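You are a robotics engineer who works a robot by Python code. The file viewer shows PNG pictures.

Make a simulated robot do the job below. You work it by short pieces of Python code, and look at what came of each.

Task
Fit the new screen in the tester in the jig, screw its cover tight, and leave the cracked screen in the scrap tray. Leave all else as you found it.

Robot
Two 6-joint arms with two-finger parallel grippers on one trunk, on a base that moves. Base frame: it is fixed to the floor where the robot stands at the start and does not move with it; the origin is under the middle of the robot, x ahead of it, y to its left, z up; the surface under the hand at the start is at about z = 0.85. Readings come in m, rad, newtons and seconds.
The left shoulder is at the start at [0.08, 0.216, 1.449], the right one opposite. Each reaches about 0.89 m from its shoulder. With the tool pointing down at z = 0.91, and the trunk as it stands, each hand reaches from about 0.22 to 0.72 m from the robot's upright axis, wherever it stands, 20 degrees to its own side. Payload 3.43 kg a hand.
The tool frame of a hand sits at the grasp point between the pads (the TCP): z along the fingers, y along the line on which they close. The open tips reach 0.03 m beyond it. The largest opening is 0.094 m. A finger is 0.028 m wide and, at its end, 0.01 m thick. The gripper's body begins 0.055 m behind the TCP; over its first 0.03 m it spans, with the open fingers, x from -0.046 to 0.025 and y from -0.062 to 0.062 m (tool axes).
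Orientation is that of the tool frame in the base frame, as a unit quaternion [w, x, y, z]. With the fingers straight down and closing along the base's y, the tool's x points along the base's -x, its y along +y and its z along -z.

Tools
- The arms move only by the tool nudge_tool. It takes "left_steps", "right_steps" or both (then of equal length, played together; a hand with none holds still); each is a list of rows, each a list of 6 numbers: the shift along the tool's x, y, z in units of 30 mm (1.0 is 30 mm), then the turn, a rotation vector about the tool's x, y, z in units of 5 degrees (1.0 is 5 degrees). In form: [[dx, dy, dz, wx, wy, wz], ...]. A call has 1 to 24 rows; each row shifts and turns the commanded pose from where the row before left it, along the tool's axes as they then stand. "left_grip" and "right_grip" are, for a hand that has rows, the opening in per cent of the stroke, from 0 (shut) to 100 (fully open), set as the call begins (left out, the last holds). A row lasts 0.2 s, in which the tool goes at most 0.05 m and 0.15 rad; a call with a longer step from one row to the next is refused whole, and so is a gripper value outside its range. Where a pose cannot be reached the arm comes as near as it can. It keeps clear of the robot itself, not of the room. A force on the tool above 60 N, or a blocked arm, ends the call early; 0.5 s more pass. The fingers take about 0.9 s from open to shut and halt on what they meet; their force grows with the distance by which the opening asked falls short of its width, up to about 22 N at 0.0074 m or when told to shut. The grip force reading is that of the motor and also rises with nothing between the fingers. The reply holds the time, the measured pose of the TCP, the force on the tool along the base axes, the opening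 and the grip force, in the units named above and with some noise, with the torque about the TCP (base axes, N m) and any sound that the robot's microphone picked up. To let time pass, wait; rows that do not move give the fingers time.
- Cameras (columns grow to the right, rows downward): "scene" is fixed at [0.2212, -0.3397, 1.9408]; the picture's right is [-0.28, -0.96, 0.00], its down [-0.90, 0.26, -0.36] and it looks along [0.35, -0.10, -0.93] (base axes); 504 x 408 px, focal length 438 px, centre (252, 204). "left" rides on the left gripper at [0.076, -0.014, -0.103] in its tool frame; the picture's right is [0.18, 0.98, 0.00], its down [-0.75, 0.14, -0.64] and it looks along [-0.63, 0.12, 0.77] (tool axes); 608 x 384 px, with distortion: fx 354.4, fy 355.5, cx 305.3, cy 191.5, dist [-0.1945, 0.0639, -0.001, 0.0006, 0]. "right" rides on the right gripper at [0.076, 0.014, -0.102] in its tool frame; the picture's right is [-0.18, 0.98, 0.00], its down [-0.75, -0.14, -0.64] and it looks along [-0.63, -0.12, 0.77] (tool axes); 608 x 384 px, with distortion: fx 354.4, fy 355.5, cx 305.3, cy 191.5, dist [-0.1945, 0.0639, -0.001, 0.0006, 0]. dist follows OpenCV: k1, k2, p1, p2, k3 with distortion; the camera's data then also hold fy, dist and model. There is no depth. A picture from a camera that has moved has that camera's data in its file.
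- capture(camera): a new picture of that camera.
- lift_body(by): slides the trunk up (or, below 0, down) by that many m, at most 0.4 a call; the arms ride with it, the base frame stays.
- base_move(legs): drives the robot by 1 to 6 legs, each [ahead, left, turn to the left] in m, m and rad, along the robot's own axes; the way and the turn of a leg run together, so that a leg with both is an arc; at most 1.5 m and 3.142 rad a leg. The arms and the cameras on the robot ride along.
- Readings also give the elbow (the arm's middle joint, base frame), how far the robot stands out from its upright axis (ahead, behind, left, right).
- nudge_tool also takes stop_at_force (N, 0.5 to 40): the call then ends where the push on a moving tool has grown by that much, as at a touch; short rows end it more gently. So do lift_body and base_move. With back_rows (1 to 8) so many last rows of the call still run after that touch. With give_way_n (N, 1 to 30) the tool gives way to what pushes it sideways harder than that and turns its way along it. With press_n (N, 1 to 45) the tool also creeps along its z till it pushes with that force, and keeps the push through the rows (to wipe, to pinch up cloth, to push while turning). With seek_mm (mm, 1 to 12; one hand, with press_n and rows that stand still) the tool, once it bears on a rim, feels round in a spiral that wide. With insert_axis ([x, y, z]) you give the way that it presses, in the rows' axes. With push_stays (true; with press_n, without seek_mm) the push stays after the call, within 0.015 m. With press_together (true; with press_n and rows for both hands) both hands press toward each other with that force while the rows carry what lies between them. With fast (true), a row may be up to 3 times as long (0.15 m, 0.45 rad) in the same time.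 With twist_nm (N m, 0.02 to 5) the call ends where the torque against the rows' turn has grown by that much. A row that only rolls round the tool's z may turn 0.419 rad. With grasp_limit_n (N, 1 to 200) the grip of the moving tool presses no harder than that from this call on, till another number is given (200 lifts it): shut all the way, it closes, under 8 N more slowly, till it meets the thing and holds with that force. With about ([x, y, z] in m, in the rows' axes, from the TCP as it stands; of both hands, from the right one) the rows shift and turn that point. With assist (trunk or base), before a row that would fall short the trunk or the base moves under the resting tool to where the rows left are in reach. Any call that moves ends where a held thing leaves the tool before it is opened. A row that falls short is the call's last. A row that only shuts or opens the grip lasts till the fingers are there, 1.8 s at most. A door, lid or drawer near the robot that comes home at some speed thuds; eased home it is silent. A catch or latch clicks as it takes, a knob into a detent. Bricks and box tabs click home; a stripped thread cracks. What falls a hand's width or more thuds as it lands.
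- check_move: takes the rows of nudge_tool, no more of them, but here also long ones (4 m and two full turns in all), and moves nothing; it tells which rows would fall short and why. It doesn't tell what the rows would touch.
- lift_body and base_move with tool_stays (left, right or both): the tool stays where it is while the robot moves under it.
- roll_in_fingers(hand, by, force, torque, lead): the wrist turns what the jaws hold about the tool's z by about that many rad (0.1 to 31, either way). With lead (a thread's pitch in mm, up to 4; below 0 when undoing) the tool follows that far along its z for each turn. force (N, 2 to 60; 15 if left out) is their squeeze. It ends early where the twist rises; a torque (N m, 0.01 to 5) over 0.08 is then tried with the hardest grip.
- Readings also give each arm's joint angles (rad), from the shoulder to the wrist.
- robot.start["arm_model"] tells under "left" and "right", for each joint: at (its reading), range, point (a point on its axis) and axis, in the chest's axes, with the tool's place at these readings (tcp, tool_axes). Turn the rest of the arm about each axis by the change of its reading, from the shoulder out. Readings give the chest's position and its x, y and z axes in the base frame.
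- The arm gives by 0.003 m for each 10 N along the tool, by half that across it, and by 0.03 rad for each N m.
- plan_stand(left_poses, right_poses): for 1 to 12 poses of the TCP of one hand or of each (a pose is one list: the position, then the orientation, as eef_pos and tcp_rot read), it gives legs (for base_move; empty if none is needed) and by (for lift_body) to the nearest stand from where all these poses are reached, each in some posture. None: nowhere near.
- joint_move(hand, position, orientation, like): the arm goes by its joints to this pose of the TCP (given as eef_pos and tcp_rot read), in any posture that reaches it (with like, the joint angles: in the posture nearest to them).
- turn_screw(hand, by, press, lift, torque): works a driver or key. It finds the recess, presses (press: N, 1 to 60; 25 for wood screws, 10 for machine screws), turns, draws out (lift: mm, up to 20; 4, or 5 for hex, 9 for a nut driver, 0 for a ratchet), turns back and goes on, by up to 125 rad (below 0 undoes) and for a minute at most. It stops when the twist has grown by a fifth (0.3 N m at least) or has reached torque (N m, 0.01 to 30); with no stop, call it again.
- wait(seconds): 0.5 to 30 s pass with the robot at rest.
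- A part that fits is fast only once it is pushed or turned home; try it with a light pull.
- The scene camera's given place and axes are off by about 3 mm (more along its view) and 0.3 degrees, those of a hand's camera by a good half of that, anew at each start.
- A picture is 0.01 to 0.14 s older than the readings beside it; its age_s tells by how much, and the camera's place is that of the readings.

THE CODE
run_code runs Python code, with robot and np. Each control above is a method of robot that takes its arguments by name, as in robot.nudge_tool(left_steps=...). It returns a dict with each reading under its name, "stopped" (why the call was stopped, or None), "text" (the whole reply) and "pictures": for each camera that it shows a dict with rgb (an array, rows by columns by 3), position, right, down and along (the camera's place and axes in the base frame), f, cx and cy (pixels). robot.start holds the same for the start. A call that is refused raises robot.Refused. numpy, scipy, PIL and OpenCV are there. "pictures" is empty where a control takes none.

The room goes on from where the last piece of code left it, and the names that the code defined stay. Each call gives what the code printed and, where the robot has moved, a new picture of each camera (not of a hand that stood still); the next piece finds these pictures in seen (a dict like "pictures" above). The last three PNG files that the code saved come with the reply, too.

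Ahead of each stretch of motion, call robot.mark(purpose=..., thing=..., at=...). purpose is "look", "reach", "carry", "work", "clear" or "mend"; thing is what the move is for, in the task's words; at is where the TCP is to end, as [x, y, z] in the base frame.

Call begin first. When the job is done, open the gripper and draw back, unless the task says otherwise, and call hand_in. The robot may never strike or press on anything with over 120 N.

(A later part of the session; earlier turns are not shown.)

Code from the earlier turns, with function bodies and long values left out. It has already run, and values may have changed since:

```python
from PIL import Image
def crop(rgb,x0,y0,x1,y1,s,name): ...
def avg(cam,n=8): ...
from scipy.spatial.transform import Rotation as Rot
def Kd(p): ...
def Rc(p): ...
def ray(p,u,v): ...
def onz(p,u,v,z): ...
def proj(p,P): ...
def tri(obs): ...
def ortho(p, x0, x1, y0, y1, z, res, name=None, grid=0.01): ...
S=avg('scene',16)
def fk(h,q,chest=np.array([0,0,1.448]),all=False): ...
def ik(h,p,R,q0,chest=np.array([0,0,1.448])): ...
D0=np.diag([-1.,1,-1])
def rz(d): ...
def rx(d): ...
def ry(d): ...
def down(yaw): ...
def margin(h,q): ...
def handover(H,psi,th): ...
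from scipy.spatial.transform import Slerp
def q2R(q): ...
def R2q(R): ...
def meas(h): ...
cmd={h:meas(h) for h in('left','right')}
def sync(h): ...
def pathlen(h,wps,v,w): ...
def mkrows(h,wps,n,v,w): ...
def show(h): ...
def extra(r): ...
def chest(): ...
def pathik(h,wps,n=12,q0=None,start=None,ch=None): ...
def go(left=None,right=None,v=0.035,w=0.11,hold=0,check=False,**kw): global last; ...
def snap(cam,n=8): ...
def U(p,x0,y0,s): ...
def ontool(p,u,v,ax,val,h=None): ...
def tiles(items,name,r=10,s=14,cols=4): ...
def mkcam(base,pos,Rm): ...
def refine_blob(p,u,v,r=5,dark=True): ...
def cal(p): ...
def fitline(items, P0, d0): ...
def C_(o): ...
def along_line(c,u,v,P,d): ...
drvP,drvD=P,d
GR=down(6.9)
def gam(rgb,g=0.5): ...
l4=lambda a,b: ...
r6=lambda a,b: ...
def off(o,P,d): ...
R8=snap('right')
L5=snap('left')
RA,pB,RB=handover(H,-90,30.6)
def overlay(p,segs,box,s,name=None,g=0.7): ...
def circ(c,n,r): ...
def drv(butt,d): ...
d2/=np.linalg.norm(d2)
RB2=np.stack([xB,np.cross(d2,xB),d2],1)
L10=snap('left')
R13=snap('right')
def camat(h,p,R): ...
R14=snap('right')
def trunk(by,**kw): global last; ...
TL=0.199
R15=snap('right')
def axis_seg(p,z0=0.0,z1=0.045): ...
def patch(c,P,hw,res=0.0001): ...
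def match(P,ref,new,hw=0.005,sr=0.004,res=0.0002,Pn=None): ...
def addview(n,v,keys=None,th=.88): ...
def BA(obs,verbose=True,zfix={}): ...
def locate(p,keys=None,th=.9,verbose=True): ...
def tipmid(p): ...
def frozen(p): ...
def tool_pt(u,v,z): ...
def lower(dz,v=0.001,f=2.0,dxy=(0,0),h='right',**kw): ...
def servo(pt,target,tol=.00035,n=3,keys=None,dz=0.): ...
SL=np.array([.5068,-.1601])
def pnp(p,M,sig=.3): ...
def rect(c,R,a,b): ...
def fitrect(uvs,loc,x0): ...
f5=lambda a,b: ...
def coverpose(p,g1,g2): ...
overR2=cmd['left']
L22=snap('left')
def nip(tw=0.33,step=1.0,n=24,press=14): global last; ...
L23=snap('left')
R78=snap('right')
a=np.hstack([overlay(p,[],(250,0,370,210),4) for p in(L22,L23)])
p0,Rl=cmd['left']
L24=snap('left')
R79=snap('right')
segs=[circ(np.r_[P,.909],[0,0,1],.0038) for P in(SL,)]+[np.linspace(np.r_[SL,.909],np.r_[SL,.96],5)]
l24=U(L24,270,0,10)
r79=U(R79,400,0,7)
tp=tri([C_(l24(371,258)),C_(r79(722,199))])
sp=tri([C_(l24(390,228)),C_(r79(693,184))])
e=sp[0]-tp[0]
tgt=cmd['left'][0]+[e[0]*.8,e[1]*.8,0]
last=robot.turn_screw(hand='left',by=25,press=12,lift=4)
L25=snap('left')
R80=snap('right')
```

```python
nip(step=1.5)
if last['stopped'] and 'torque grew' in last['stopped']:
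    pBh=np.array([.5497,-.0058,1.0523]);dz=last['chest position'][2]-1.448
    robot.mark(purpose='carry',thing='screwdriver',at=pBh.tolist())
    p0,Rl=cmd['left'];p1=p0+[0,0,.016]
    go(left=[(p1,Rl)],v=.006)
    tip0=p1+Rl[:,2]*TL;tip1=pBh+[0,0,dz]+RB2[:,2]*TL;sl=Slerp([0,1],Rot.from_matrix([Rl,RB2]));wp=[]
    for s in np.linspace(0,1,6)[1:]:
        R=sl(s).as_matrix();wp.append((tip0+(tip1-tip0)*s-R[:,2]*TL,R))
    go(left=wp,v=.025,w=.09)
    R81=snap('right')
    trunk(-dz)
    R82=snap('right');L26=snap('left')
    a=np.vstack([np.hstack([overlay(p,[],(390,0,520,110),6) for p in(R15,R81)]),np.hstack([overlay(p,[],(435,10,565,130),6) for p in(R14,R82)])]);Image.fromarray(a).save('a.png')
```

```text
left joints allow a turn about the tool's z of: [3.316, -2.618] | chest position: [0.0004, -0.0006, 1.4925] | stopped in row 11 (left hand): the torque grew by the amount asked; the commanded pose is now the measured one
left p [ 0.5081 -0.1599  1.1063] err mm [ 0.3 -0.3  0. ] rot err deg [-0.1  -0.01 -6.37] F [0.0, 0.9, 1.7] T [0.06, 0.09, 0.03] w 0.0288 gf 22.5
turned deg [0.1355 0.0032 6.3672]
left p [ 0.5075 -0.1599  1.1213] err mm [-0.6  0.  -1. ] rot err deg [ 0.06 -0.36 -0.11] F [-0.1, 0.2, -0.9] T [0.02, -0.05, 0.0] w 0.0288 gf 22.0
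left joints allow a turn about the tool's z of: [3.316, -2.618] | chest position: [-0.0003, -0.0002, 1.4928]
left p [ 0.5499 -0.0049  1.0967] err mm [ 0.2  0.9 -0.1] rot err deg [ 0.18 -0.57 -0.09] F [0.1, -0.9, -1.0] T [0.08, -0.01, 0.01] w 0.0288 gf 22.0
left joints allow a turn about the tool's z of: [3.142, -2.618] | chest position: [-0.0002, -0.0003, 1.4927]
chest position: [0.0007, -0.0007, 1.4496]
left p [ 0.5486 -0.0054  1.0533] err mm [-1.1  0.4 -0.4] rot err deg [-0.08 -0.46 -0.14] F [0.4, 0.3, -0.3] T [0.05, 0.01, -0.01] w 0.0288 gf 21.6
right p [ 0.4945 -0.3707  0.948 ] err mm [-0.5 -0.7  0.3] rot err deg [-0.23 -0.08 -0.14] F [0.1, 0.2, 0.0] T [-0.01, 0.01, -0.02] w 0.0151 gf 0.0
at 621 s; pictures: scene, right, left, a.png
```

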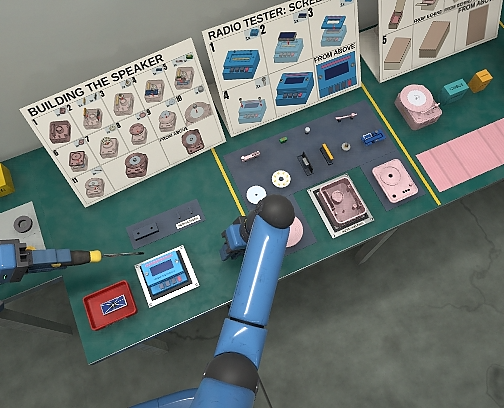

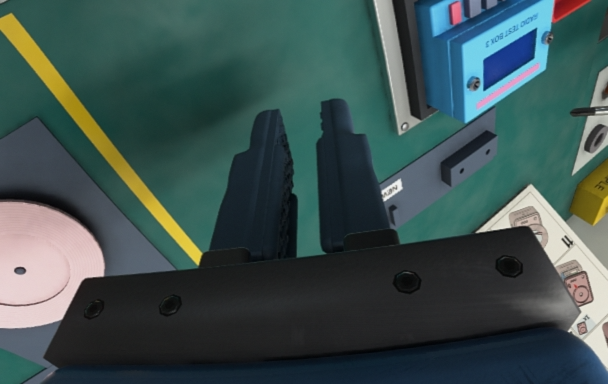

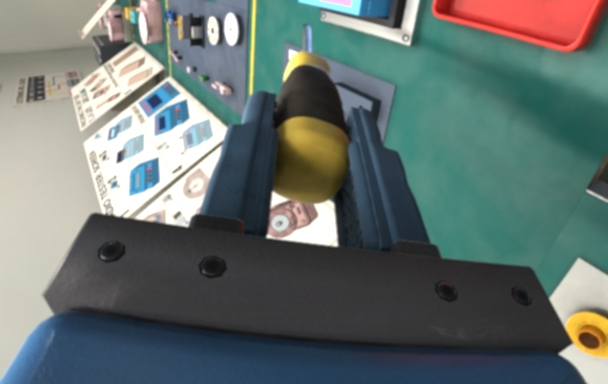

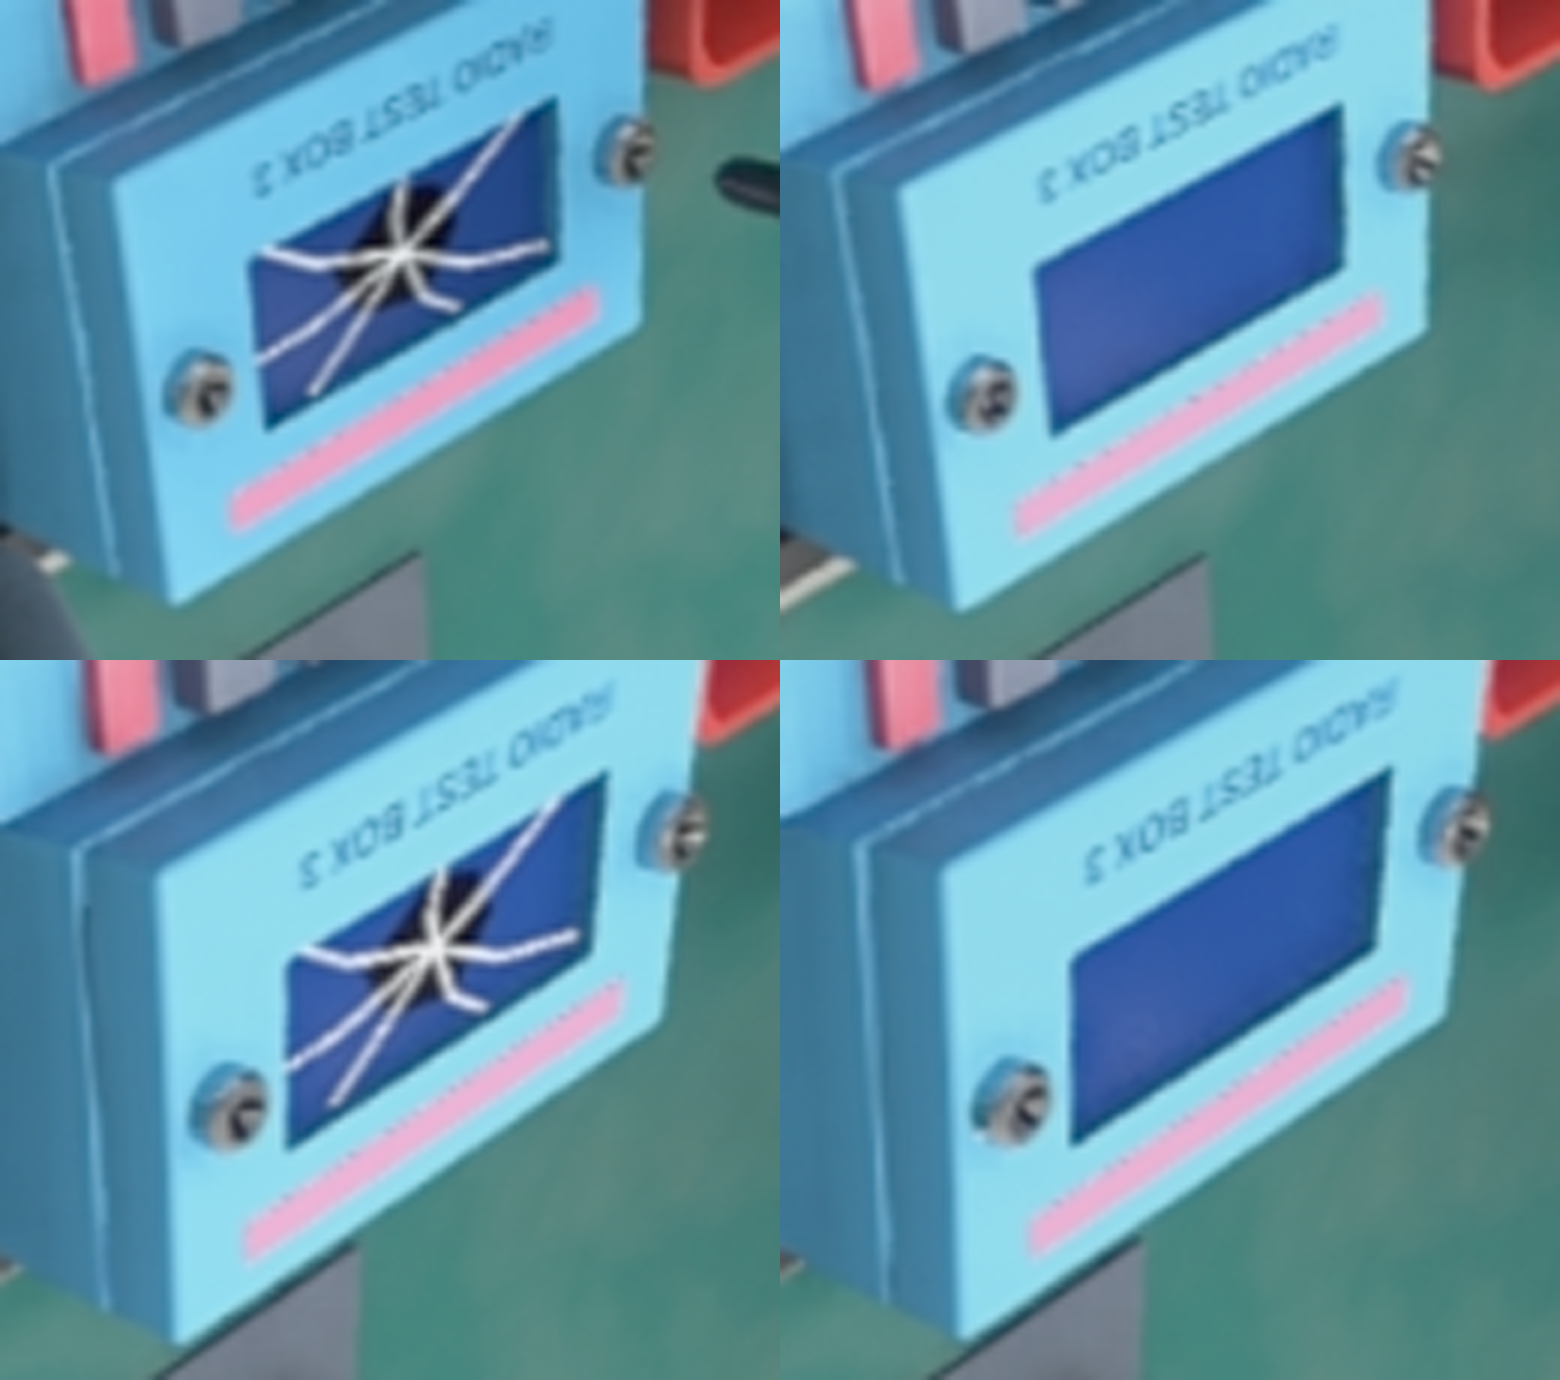

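```python
H2=np.array([.5505,-.0545,1.042])
robot.mark(purpose='reach',thing='screwdriver',at=H2.tolist())
go(right=[([.58,-.2,1.027],rx(30)@down(-60)),(H2-RA[:,2]*.04,RA)],v=0.03,right_grip=58)
go(right=[(H2,RA)],v=.01,stop_at_force=4)
R83=snap('right');L27=snap('left')
a=np.vstack([np.hstack([overlay(p,[],(150,0,450,240),2) for p in(R13,R83)]),np.hstack([overlay(p,[],(150,0,450,240),2) for p in(L10,L27)])]);Image.fromarray(a).save('a.png')
```

```text
right p [ 0.5502 -0.0743  1.0745] err mm [-0.3  0.6 -1.9] rot err deg [-0.09 -0.2   0.11] F [0.5, -0.4, -0.7] T [0.05, 0.0, -0.02] w 0.0543 gf 0.0
right joints allow a turn about the tool's z of: [1.047, -4.887] | chest position: [-0.0, 0.0006, 1.4494]
right p [ 0.5514 -0.0539  1.0393] err mm [ 0.9  0.6 -2.7] rot err deg [-0.09 -0.2   0.11] F [-0.5, 0.0, -0.1] T [-0.01, 0.0, 0.01] w 0.0543 gf 0.2
right joints allow a turn about the tool's z of: [1.047, -4.887] | chest position: [-0.0001, 0.0006, 1.4494]
at 627 s; pictures: scene, right, a.png
```

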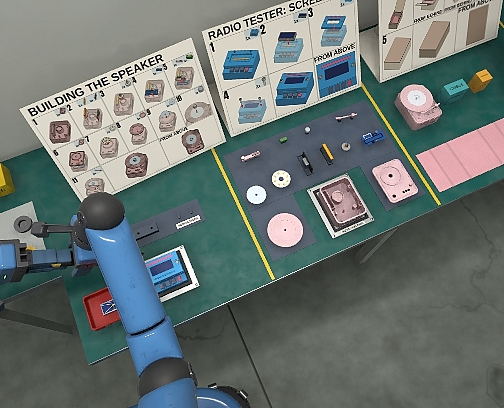

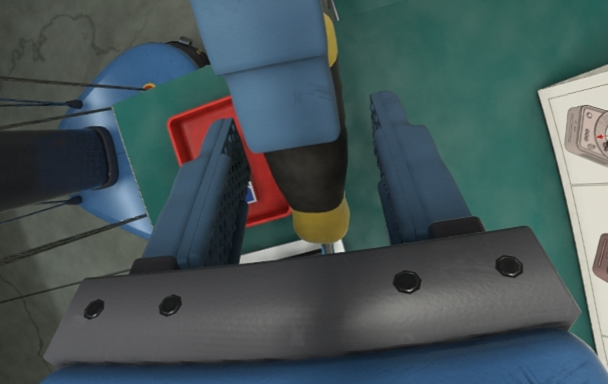

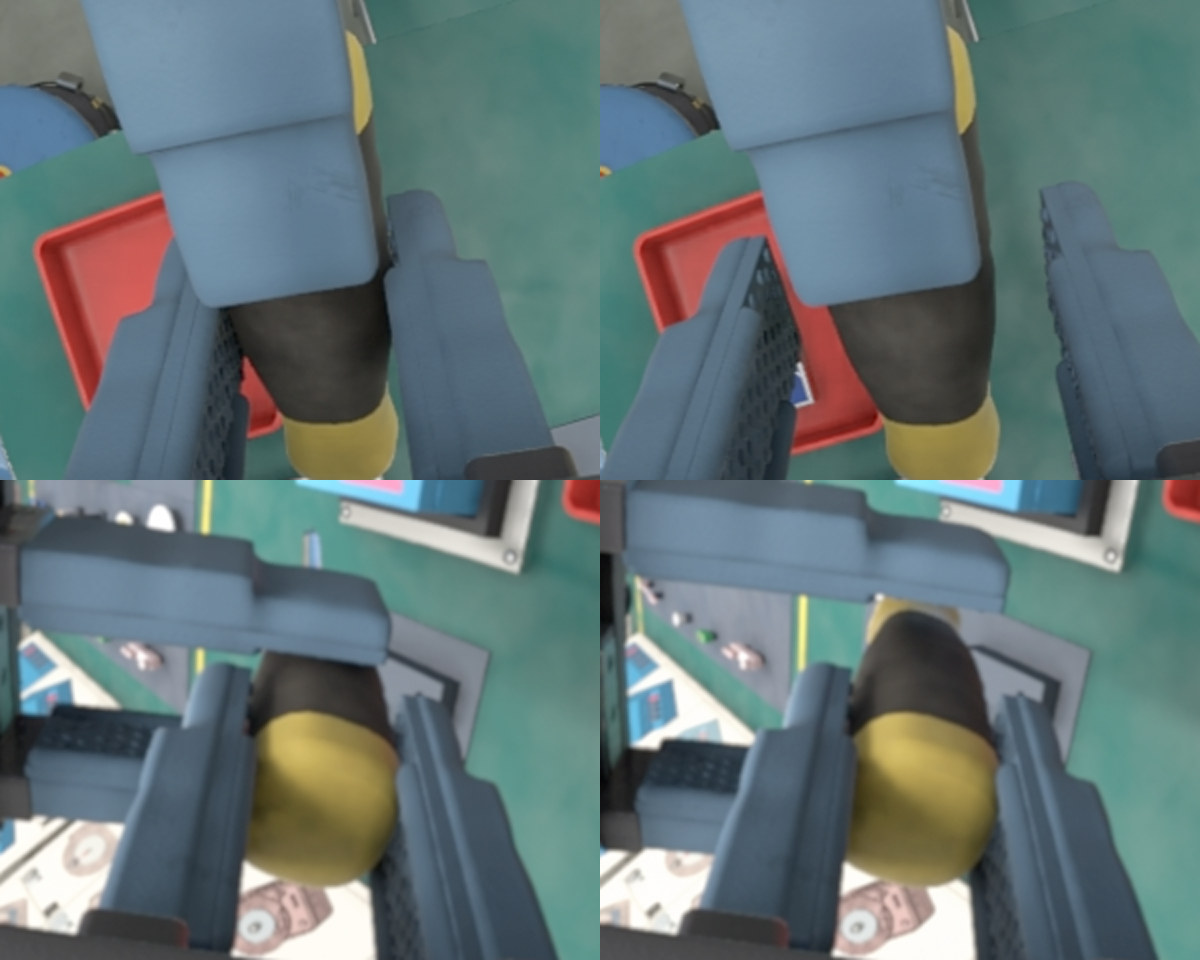

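```python
go(right=[cmd['right']],right_grip=0,grasp_limit_n=200);show('left')
assert 0.028<last['right_gripper_width']<0.036 and last['right_finger_force']>19
robot.mark(purpose='clear',thing='screwdriver',at=[.58,.18,1.05])
go(left=[cmd['left']],left_grip=58)
go(left=[(cmd['left'][0]-d2*.06,RB2),([.58,.18,1.055],RB2)],v=.025)
R84=snap('right')
gp=drvP+drvD*-0.1365;GPb=np.array([gp[0],gp[1],.8835])
robot.mark(purpose='carry',thing='screwdriver',at=GPb.tolist())
go(right=[([.578,-.02,.985],rz(-35)@ry(8)@D0),(GPb+[0,0,.055],GR),(GPb+[0,0,.012],GR)],v=0.02,w=.10)
lower(.014,v=.0008,f=2.5)
R85=snap('right');L28=snap('left')
a=np.hstack([gam(p['rgb'],.7)[0:270,190:410] for p in (R8,R84,R85)]);crop(a,0,0,a.shape[1],a.shape[0],2,'a.png')
a=np.hstack([gam(p['rgb'],.7)[0:170,220:400] for p in (L5,L28)]);crop(a,0,0,a.shape[1],a.shape[0],3,'b.png')
```

```text
right p [ 0.5516 -0.0538  1.0394] err mm [ 1.1  0.7 -2.6] rot err deg [-0.17  0.08  0.02] F [1.2, -0.7, 0.8] T [0.01, -0.02, 0.01] w 0.0328 gf 21.2
right joints allow a turn about the tool's z of: [1.047, -4.887] | chest position: [-0.0, 0.0006, 1.4494]
left p [ 0.55   -0.0051  1.0523] err mm [ 0.3  0.7 -1.4] rot err deg [-0.08 -0.52 -0.24] F [-1.2, 0.4, 0.4] T [-0.04, -0.02, -0.04] w 0.0288 gf 22.3
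left p [ 0.5503 -0.0056  1.0517] err mm [ 0.6  0.2 -2. ] rot err deg [-0.08 -0.42 -0.3 ] F [0.7, -0.7, 0.4] T [0.03, 0.0, -0.01] w 0.0549 gf 0.1
left joints allow a turn about the tool's z of: [3.142, -2.618] | chest position: [-0.0, 0.0006, 1.4494]
left p [0.5798 0.1799 1.056 ] err mm [-0.2 -0.1  1. ] rot err deg [-0.08 -0.42 -0.3 ] F [0.2, 0.4, -0.6] T [0.01, -0.02, 0.0] w 0.0549 gf 0.0
left joints allow a turn about the tool's z of: [2.967, -2.967] | chest position: [-0.0, 0.0006, 1.4494]
right p [ 0.5784 -0.0047  0.892 ] err mm [-0.2 -0.1 -3.5] rot err deg [-0.12  0.11 -0.25] F [0.3, -0.6, -0.8] T [0.0, 0.0, -0.01] w 0.0328 gf 22.1
right joints allow a turn about the tool's z of: [2.618, -3.142] | chest position: [-0.0, 0.0006, 1.4494]
right p [ 0.5776 -0.0043  0.8821] err mm [-1.   0.3  0.6] rot err deg [-0.12  0.11 -0.25] F [-1.2, -0.9, 0.4] T [0.01, 0.0, 0.03] w 0.0328 gf 21.7
right joints allow a turn about the tool's z of: [2.618, -3.142] | chest position: [-0.0003, 0.0006, 1.4494] | stopped in row 16 (right hand): the force on the tool changed by as much as was asked; the commanded pose now lies on the row's line, as far along as the tool got
STOPPED stopped in row 16 (right hand): the force on the tool changed by as much as was asked; the commanded pose now lies on the row's line, as far along as the tool got
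at 641 s; pictures: scene, right, left, a.png, b.png
```

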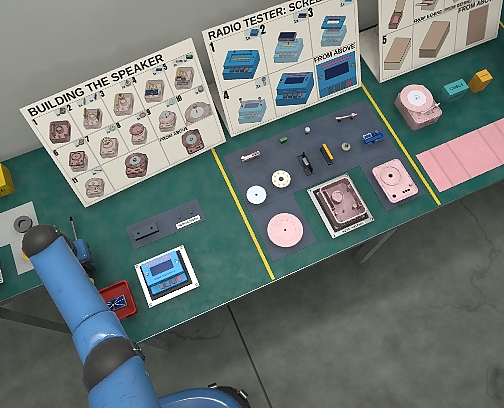

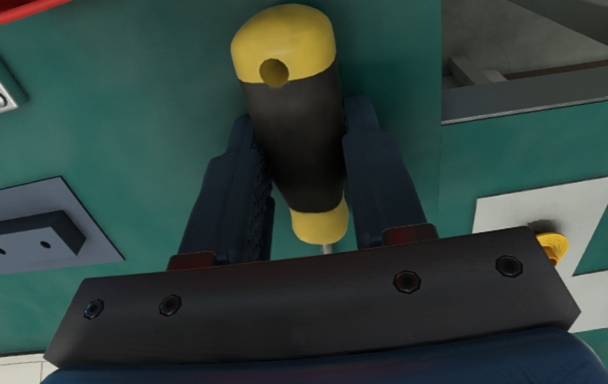

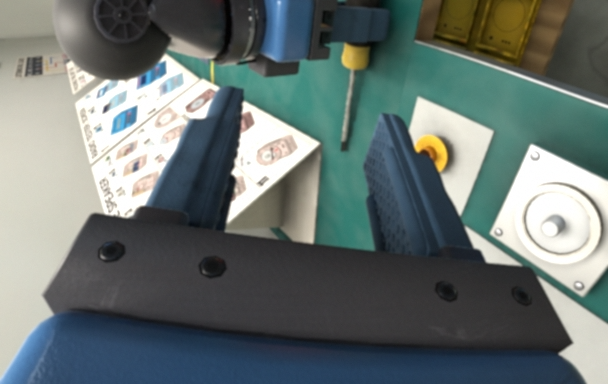

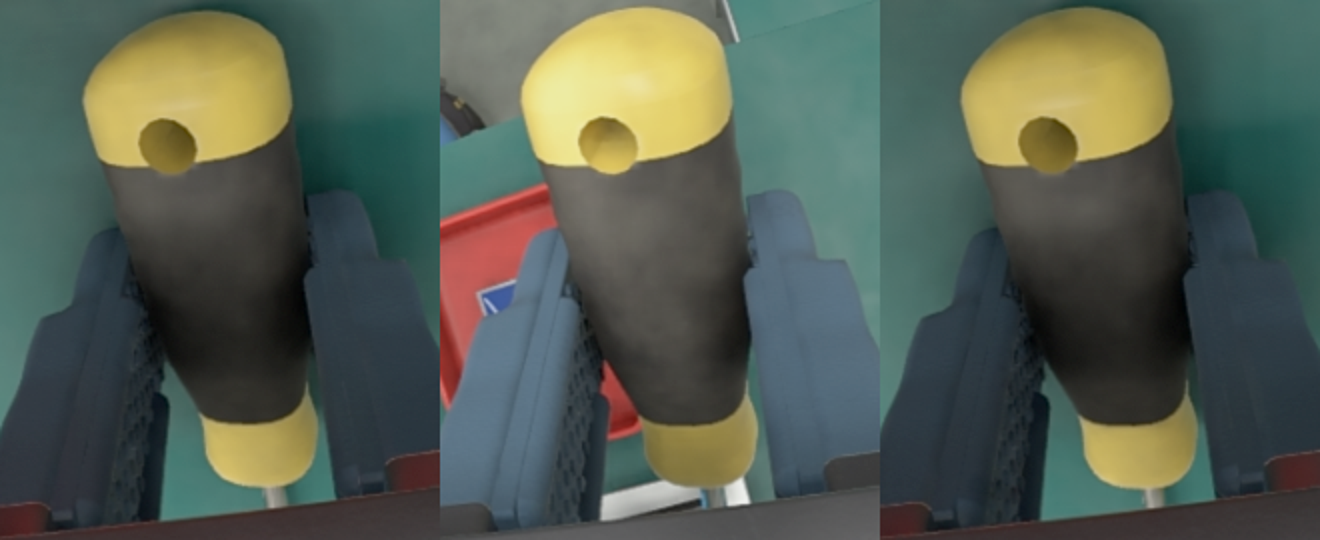

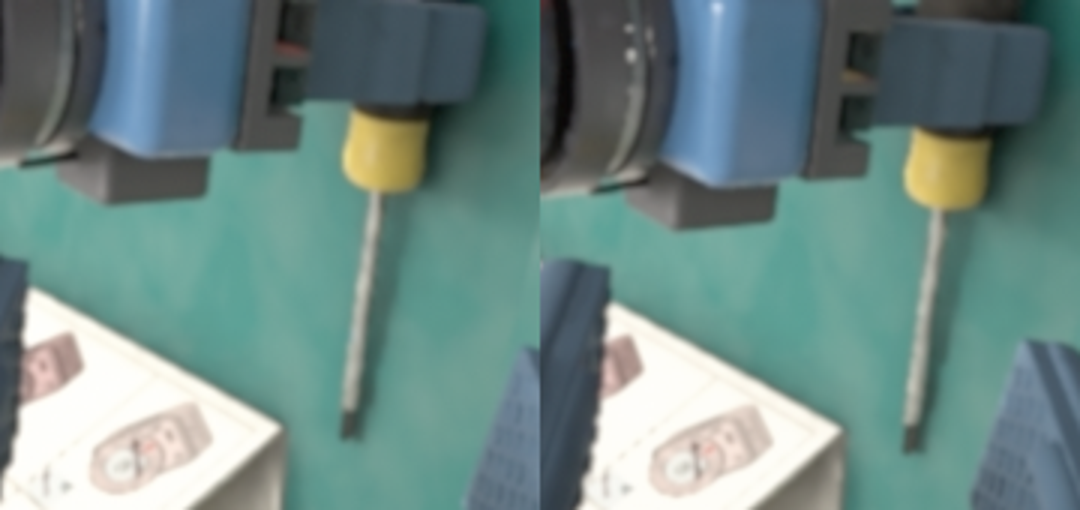

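```python
END=np.array([.52,-.10,.99])
robot.mark(purpose='clear',thing='screwdriver',at=END.tolist())
go(right=[cmd['right']],right_grip=100)
go(right=[(cmd['right'][0]+[0,0,.06],GR),(END,down(5))],v=.025)
R86=snap('right');S9=snap('scene',16)
a=np.hstack([S['rgb'],S9['rgb']]);crop(a,0,0,a.shape[1],a.shape[0],2,'a.png');crop(R86['rgb'],0,0,608,260,2,'b.png')
L29=snap('left');overlay(L29,drv(drvP-drvD*.196,drvD),(250,0,430,170),4,'c.png');
```

```text
right p [ 0.5777 -0.0043  0.8824] err mm [0.1 0.  0.3] rot err deg [ 0.01 -0.11  0.  ] F [-0.1, 0.1, 0.4] T [0.05, -0.01, 0.03] w 0.0939 gf 0.1
right joints allow a turn about the tool's z of: [2.618, -3.142] | chest position: [-0.0001, 0.0008, 1.4494]
right p [ 0.5203 -0.1016  0.9905] err mm [ 0.3 -1.6  0.5] rot err deg [ 0.    0.   -0.07] F [-0.3, -0.3, 0.1] T [-0.01, 0.0, 0.0] w 0.0939 gf 0.1
right joints allow a turn about the tool's z of: [2.793, -3.142] | chest position: [-0.0, 0.0007, 1.4494]
at 644 s; pictures: scene, right, b.png, c.png
```

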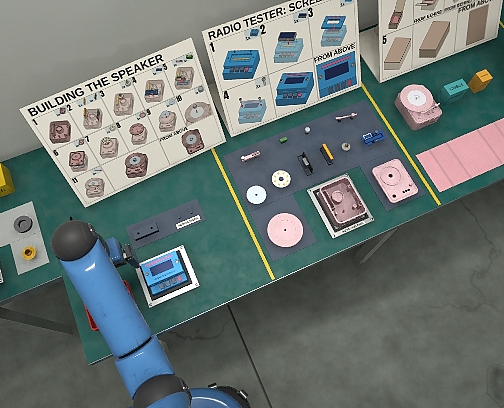

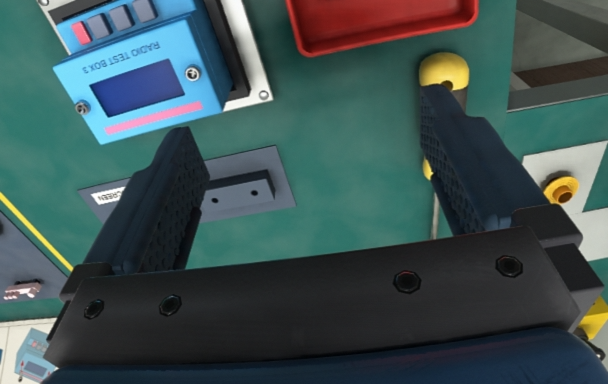

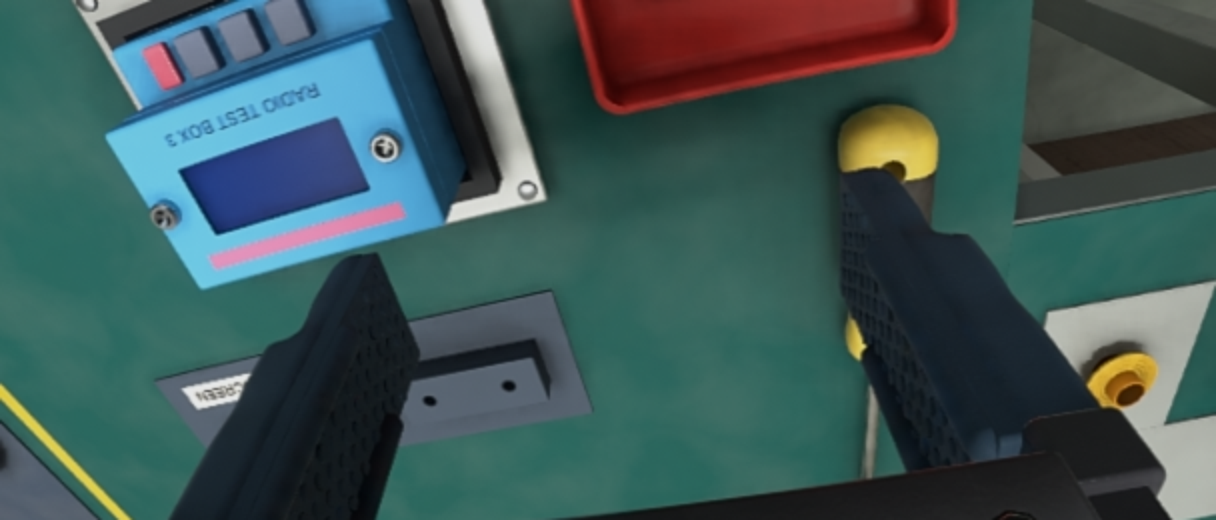

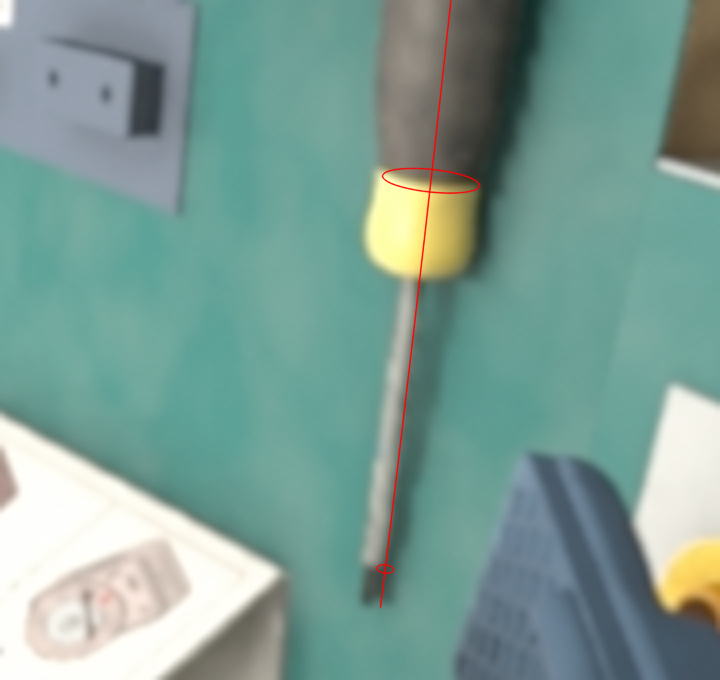

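Request:
hand_in()

```text
Handed in.
```

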